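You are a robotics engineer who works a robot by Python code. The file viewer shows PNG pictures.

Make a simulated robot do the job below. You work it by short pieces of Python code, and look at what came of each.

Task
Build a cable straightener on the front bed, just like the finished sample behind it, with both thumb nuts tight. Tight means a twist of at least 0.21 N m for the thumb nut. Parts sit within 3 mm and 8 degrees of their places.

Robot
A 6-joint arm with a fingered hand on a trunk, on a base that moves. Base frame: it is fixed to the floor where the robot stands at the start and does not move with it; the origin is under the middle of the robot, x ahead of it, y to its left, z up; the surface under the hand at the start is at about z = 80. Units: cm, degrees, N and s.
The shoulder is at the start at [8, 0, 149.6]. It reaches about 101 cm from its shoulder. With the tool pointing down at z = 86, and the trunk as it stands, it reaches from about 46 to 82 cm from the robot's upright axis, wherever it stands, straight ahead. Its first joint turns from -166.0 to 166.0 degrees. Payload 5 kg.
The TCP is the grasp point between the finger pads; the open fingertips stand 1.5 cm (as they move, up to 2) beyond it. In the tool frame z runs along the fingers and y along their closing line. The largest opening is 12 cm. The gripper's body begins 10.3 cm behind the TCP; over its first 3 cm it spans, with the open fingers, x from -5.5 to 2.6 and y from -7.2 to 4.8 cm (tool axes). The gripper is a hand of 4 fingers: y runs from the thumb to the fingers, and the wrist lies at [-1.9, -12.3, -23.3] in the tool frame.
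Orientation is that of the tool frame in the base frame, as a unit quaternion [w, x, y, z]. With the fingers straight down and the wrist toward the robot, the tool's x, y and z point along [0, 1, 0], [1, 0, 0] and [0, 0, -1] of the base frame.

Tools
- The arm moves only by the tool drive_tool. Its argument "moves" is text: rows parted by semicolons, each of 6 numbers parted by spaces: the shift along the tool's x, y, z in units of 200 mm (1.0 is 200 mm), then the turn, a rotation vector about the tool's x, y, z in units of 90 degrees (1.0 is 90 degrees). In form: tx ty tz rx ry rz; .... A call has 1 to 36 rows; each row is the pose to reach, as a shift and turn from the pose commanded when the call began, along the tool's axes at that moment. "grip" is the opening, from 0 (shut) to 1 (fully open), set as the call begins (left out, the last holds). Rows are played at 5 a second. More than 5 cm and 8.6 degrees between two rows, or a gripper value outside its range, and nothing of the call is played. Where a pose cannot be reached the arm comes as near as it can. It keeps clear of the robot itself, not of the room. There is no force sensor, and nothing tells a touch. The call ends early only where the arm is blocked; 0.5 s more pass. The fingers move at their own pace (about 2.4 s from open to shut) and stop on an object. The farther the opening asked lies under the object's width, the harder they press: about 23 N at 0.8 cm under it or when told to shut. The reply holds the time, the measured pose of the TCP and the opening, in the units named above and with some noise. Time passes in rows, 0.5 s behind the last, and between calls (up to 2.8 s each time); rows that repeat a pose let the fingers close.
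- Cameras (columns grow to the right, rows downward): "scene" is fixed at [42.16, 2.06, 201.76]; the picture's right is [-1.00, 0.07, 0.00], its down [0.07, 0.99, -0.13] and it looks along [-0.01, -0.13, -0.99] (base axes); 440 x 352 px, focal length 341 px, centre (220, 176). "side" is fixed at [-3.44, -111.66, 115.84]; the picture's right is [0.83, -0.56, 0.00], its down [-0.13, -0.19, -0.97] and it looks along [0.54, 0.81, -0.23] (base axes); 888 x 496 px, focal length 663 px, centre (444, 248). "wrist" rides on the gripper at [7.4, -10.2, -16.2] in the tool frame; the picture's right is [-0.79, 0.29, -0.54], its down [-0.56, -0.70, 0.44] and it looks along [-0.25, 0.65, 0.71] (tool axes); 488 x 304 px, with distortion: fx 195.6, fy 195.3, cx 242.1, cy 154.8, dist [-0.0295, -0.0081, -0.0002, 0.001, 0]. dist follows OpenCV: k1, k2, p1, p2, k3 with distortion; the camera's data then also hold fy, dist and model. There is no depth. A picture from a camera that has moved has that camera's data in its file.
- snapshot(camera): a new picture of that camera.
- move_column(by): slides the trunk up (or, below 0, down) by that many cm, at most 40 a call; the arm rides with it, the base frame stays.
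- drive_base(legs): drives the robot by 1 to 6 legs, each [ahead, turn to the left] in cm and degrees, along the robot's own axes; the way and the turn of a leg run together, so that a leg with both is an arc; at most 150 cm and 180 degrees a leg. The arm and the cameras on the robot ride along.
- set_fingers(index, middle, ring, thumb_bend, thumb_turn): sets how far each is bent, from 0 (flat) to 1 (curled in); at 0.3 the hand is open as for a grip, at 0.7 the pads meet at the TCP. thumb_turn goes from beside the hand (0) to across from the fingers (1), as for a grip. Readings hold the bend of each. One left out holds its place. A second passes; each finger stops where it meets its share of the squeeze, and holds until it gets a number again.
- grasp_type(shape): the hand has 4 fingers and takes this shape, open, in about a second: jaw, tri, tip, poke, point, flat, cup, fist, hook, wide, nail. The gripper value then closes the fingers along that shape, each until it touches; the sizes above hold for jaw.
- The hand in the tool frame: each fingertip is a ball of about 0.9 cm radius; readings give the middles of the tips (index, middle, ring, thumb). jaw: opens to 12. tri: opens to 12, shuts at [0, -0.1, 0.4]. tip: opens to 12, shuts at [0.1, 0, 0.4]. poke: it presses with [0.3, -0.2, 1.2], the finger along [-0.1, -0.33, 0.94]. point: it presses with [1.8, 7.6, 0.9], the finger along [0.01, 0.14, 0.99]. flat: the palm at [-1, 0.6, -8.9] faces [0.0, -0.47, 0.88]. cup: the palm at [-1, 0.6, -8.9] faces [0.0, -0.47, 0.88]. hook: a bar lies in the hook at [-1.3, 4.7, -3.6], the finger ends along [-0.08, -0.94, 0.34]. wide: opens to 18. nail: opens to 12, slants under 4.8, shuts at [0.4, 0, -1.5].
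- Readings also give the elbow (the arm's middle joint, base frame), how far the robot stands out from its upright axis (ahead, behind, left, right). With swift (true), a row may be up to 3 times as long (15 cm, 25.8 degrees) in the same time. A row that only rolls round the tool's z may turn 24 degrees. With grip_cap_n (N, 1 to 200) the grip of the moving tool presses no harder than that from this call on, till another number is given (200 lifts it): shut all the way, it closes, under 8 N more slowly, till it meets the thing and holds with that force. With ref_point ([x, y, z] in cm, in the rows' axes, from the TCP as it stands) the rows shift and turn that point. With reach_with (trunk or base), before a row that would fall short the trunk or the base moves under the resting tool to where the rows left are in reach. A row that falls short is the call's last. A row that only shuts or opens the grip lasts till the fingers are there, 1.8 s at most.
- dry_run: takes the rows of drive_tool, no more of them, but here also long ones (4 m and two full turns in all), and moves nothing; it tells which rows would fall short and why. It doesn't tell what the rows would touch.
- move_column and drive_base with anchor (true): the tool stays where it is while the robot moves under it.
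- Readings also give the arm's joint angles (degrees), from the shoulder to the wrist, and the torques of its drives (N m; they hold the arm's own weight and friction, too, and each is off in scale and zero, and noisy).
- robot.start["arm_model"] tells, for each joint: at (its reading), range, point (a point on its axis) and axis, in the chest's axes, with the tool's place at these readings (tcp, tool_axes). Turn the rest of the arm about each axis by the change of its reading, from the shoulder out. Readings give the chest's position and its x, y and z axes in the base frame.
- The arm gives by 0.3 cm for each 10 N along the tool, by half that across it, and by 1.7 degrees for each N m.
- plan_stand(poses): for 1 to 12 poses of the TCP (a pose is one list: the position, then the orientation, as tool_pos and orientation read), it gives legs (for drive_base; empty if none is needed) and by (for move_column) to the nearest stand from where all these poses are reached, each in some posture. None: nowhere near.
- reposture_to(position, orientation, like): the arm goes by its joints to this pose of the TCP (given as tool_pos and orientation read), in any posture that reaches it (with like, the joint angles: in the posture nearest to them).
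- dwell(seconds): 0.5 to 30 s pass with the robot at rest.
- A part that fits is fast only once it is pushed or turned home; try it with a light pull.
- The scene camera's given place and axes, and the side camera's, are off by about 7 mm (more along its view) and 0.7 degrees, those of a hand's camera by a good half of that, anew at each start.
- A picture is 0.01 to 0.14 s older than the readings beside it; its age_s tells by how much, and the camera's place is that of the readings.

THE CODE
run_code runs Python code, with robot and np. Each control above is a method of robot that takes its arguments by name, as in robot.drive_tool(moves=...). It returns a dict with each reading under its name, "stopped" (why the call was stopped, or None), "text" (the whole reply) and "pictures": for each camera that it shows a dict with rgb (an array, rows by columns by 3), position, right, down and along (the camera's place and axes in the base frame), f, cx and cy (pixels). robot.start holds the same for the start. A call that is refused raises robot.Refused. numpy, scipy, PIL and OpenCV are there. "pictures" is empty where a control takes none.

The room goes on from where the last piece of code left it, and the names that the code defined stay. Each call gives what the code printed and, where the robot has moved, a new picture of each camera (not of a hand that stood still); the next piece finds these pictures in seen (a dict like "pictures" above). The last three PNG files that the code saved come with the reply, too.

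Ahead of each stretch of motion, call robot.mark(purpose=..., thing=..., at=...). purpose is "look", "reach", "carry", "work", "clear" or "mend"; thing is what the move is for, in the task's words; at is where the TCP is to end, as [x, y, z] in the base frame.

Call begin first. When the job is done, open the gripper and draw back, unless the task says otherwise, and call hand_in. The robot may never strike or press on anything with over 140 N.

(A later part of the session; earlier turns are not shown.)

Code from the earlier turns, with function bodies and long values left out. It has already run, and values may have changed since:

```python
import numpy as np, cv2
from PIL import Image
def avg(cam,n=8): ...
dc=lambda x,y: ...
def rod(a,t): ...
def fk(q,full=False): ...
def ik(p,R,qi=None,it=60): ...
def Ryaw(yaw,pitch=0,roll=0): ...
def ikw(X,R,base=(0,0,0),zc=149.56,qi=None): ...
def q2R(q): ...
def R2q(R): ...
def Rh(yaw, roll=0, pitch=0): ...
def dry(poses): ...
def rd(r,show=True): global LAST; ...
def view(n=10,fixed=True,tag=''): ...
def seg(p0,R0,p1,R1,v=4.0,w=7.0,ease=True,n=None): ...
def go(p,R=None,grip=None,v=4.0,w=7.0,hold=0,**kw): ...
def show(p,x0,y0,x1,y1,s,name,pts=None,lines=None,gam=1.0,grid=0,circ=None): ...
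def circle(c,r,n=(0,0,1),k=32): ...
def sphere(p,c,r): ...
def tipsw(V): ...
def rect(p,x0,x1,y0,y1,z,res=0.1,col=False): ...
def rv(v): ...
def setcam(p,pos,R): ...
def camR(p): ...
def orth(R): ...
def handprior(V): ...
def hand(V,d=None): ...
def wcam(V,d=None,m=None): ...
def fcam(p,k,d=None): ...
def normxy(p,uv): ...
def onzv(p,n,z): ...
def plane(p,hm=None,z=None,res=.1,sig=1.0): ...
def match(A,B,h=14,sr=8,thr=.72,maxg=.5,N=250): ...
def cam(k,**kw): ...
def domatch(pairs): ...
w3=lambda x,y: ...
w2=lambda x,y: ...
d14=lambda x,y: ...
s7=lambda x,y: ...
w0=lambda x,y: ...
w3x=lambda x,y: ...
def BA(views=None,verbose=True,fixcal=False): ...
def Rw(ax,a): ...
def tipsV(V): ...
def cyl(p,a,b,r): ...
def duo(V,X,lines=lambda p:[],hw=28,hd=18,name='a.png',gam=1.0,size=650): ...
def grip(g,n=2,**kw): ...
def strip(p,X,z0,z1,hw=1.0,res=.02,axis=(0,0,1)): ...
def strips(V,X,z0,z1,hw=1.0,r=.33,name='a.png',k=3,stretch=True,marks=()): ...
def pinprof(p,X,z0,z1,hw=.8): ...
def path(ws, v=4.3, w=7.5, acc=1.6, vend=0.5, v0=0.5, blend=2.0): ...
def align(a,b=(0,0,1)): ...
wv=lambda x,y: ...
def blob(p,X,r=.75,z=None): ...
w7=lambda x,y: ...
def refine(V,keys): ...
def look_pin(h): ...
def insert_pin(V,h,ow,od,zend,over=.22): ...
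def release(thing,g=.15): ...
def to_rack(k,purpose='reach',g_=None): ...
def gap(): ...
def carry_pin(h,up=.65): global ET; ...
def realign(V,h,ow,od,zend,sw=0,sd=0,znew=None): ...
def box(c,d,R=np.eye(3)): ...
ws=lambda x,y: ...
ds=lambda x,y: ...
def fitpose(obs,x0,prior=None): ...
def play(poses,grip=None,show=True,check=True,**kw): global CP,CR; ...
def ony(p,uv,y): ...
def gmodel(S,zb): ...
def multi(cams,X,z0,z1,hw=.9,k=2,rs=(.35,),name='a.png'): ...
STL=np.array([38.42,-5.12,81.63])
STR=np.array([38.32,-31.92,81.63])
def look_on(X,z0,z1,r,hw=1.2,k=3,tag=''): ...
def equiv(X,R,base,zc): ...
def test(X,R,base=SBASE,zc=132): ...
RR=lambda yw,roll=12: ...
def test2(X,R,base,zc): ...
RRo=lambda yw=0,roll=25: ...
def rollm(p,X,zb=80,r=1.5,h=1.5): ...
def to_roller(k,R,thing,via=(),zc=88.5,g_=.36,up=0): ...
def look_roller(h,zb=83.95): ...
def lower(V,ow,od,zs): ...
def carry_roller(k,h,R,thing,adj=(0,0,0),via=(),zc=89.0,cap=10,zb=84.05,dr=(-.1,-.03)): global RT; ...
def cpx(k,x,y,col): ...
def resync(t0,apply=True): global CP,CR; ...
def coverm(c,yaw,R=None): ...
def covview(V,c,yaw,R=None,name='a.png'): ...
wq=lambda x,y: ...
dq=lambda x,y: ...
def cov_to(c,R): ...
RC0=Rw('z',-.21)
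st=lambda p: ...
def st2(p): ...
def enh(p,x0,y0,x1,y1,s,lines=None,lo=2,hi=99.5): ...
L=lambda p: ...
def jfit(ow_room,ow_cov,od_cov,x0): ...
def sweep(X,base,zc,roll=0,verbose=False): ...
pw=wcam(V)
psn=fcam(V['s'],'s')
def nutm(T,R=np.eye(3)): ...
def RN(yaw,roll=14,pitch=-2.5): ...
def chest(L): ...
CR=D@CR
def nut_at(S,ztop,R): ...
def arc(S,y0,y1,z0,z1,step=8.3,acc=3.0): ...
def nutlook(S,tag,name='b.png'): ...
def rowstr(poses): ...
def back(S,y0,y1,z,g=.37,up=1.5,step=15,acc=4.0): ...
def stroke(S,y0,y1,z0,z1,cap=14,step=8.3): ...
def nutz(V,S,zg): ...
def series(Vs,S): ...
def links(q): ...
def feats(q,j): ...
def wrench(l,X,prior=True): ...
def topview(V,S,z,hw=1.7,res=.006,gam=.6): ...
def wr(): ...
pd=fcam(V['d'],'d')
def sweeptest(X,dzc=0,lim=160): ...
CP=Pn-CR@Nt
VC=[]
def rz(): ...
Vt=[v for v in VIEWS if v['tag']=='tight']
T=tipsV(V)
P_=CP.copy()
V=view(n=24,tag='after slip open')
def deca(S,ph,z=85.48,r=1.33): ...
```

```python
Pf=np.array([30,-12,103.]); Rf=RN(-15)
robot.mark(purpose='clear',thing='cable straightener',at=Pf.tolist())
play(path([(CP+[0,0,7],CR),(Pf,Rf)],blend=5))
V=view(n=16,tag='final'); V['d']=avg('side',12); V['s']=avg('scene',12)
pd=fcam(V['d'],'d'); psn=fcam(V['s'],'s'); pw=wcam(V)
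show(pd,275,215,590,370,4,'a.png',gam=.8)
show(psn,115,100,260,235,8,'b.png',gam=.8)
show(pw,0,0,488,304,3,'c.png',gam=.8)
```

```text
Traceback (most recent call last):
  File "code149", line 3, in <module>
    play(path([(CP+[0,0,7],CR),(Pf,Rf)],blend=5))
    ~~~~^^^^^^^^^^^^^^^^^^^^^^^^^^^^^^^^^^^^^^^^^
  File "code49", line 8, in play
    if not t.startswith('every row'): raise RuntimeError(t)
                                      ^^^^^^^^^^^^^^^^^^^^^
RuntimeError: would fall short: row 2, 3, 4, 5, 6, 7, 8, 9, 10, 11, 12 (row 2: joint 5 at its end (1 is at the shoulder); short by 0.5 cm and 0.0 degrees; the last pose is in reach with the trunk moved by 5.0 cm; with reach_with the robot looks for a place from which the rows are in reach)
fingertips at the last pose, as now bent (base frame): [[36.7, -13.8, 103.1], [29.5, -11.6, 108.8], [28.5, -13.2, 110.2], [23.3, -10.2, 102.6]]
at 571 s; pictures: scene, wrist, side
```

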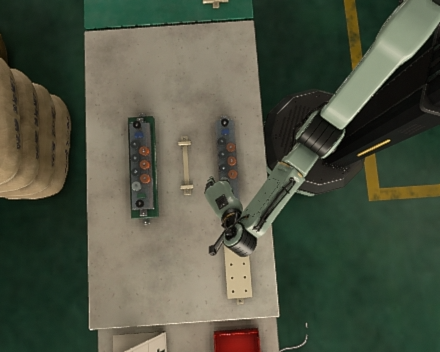

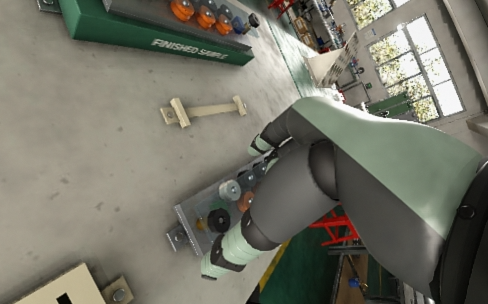

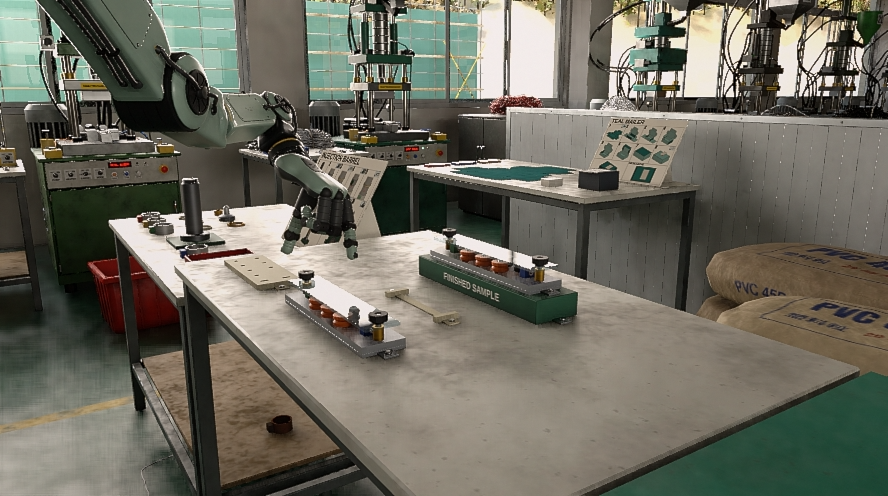

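```python
Pf=np.array([27,-10,101.]); Rf=RN(20)
robot.mark(purpose='clear',thing='cable straightener',at=Pf.tolist())
ps=path([(CP+[-1,0,3.5],RN(-38)),(Pf,Rf)],blend=3); print(dry(ps))
play(ps)
V=view(n=16,tag='final'); V['d']=avg('side',12); V['s']=avg('scene',12)
pd=fcam(V['d'],'d'); psn=fcam(V['s'],'s'); pw=wcam(V)
show(pd,275,215,590,370,4,'a.png',gam=.8)
show(psn,115,100,260,235,8,'b.png',gam=.8)
show(pw,0,0,488,304,3,'c.png',gam=.8)
```

```text
every row is in reach
fingertips at the last pose, as now bent (base frame): [[33.5, -7.6, 101.1], [26.4, -10.0, 106.8], [26.5, -11.8, 108.3], [20.5, -12.3, 100.6]]
t 574.5 stop None pos [ 27.09  -9.87 101.05] err [0.09 0.13 0.05] rot err [0.52 0.1  0.  ] open 11.52 tips [[-0.08, 6.93, 0.28], [-1.21, -0.35, -5.6], [-3.41, -0.81, -6.58], [0.04, -6.95, 0.32]]
at 574 s; pictures: scene, wrist, side, a.png, b.png, c.png
```

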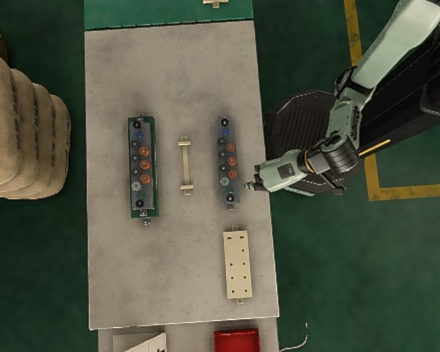

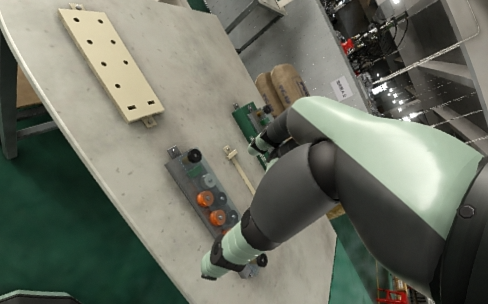

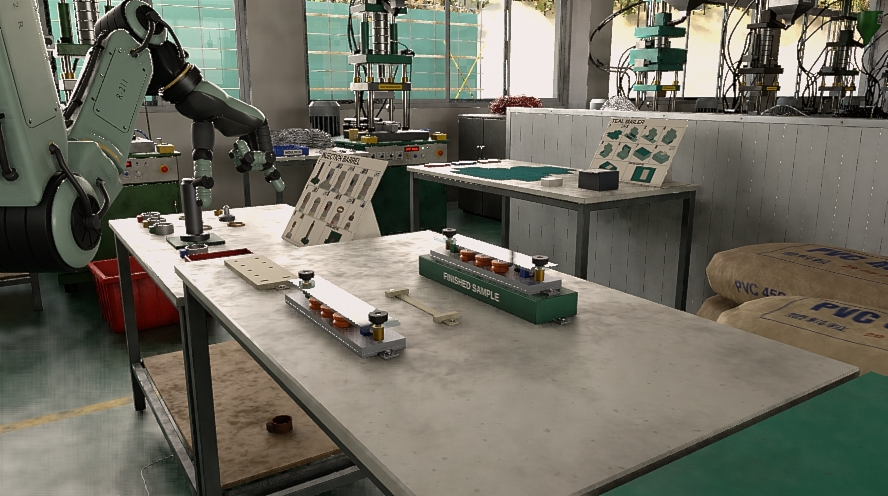

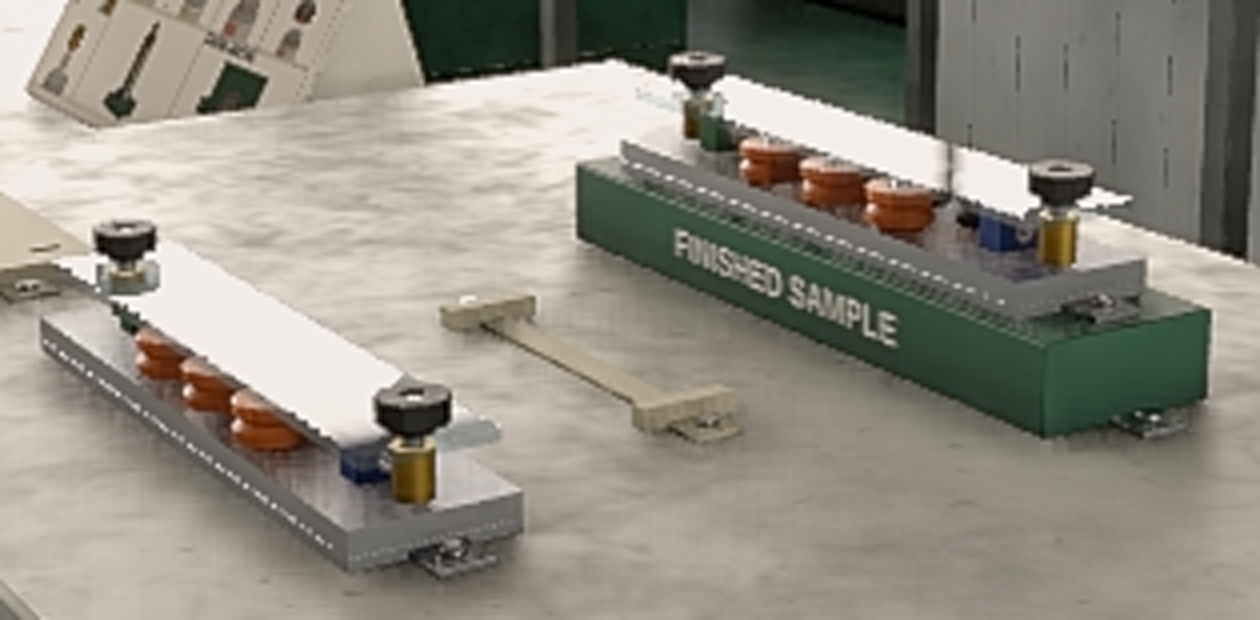

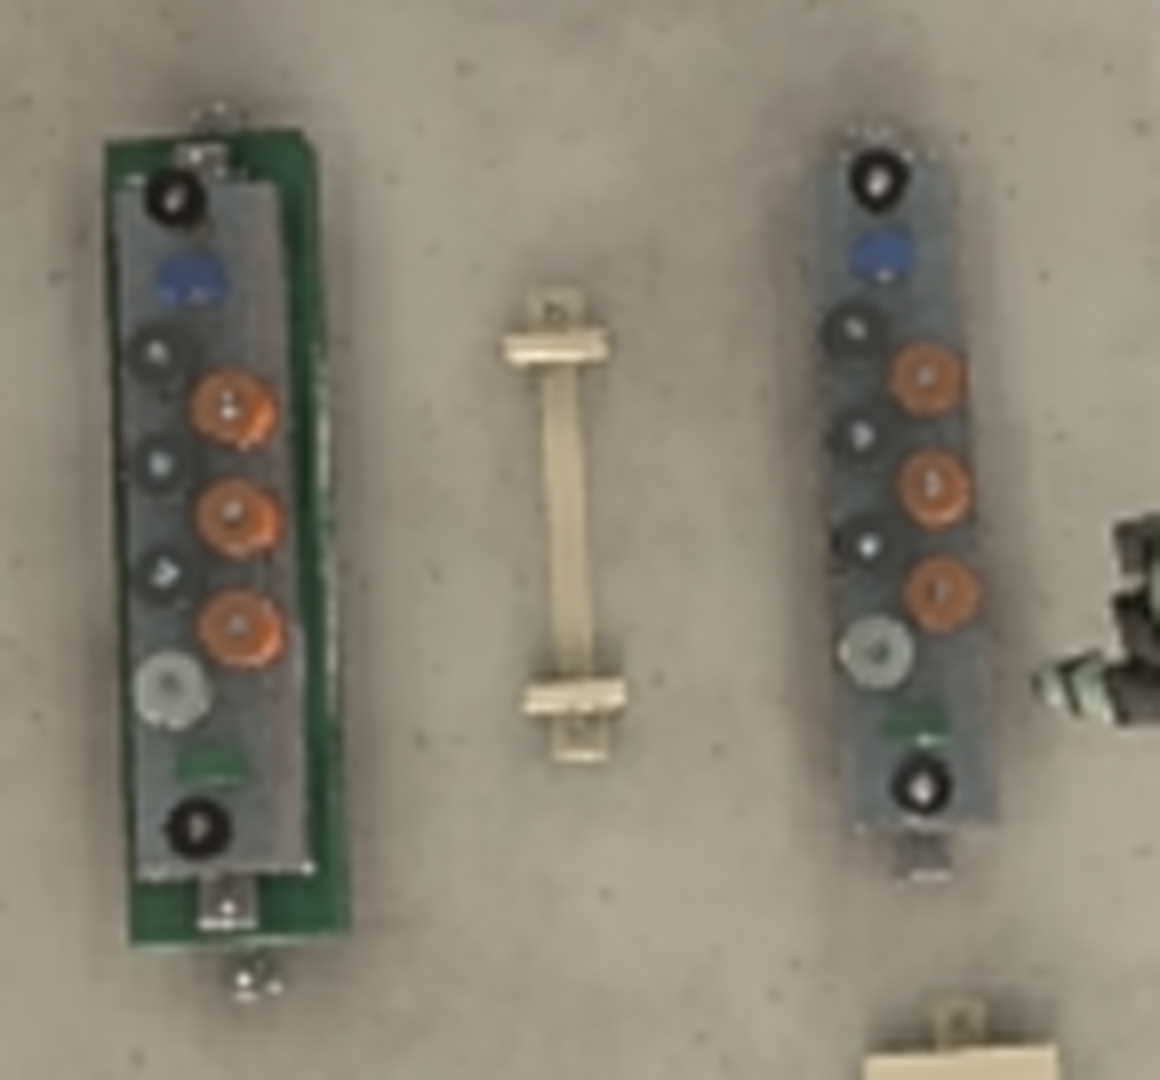

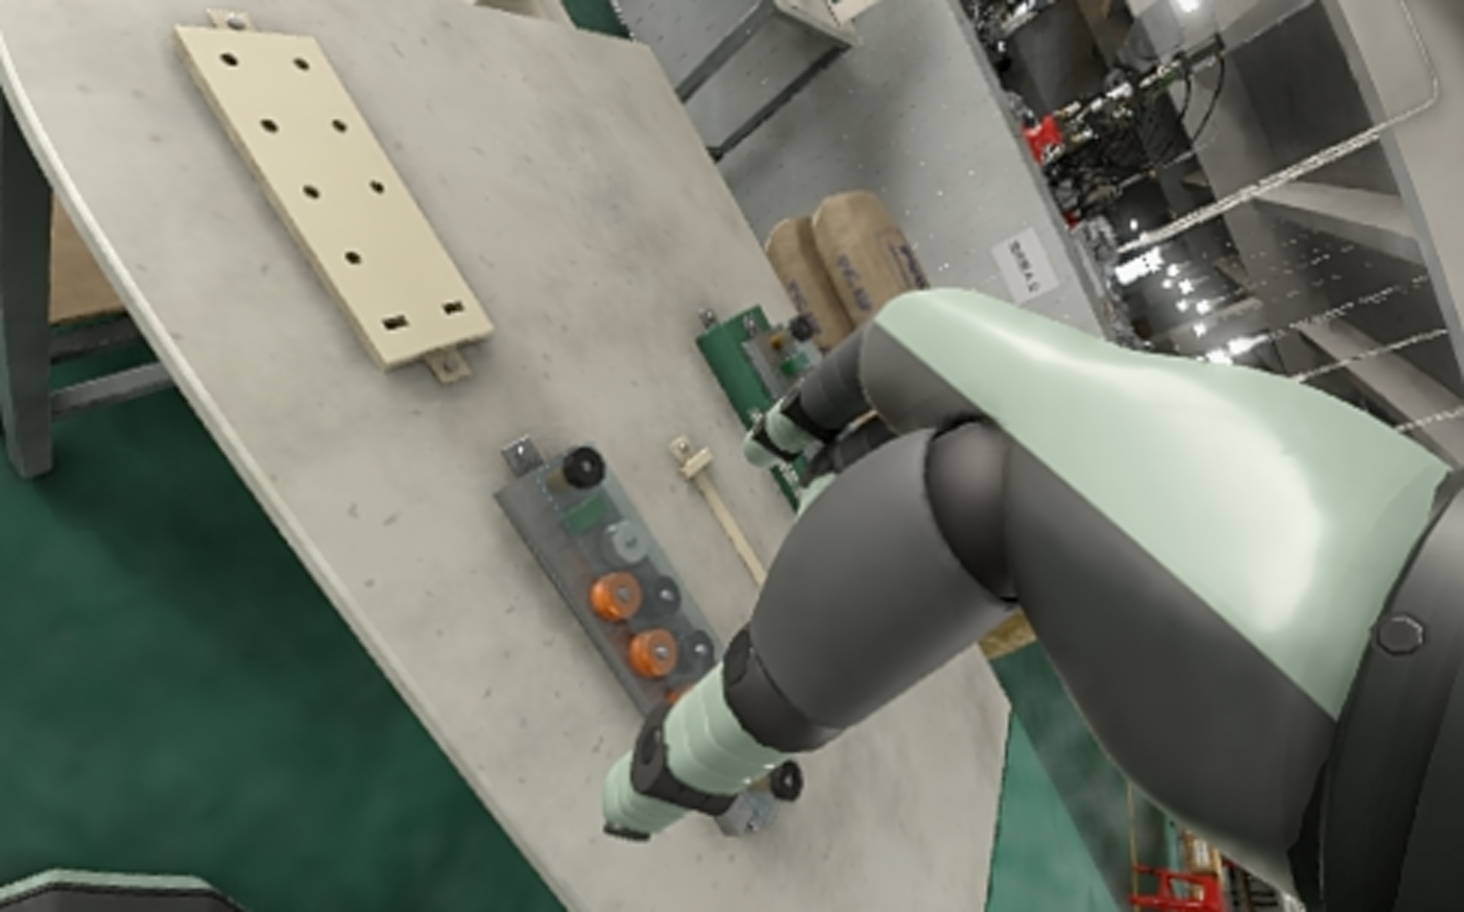

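```python
c=np.array([38.37,-18.52,83.63])
show(pd,278,262,412,362,9,'a.png',gam=.9,lines=[(l,(0,0,255)) for l in coverm(c,0,RC0)[:2]]+[circle(np.r_[S[:2],85.47],1.3) for S in (STL,STR)])
print(nutz(V,STL,85.5),nutz(V,STR,85.5))
```

```text
(np.float64(85.553), np.float64(85.102)) (np.float64(85.546), np.float64(85.174))
at 574 s; pictures: a.png
```

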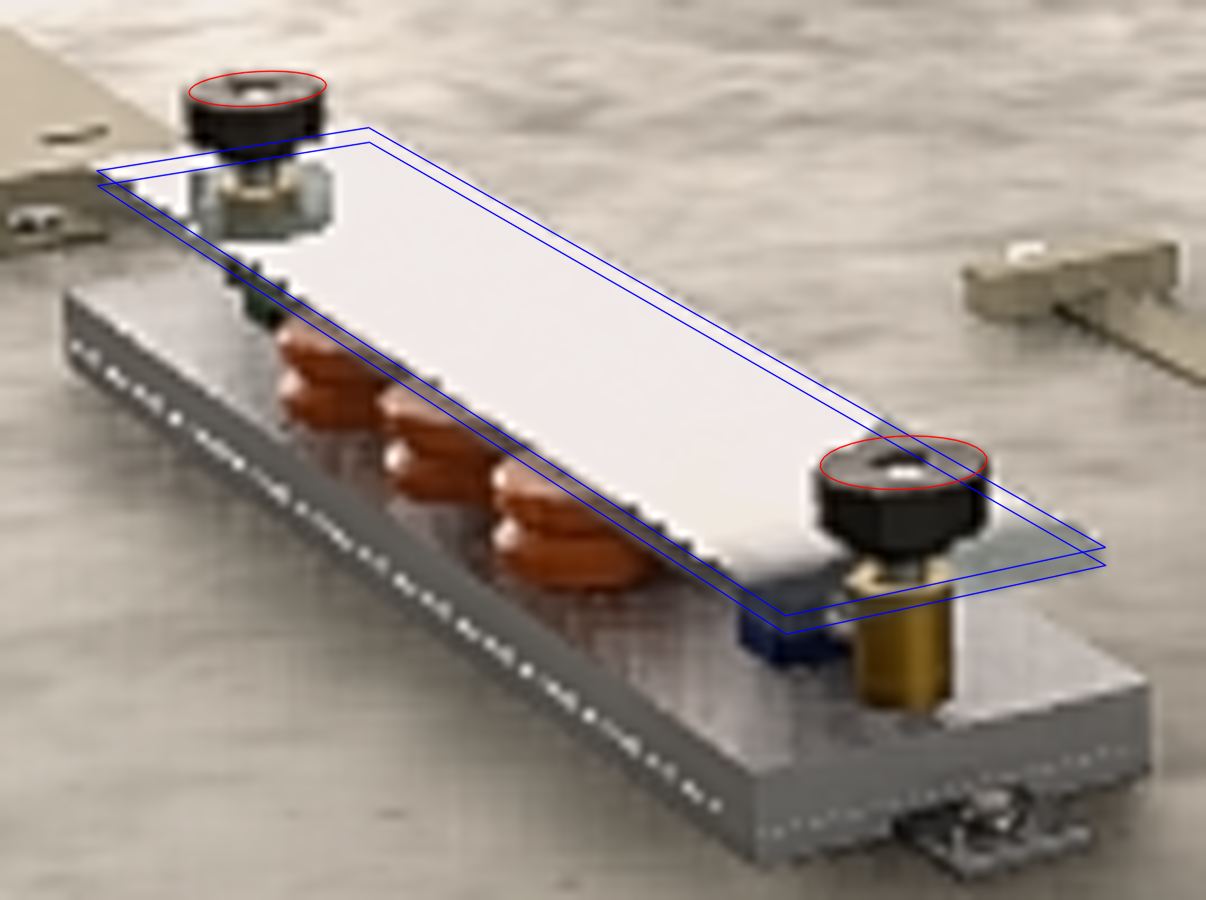

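Request:
hand_in()

```text
Handed in.
```

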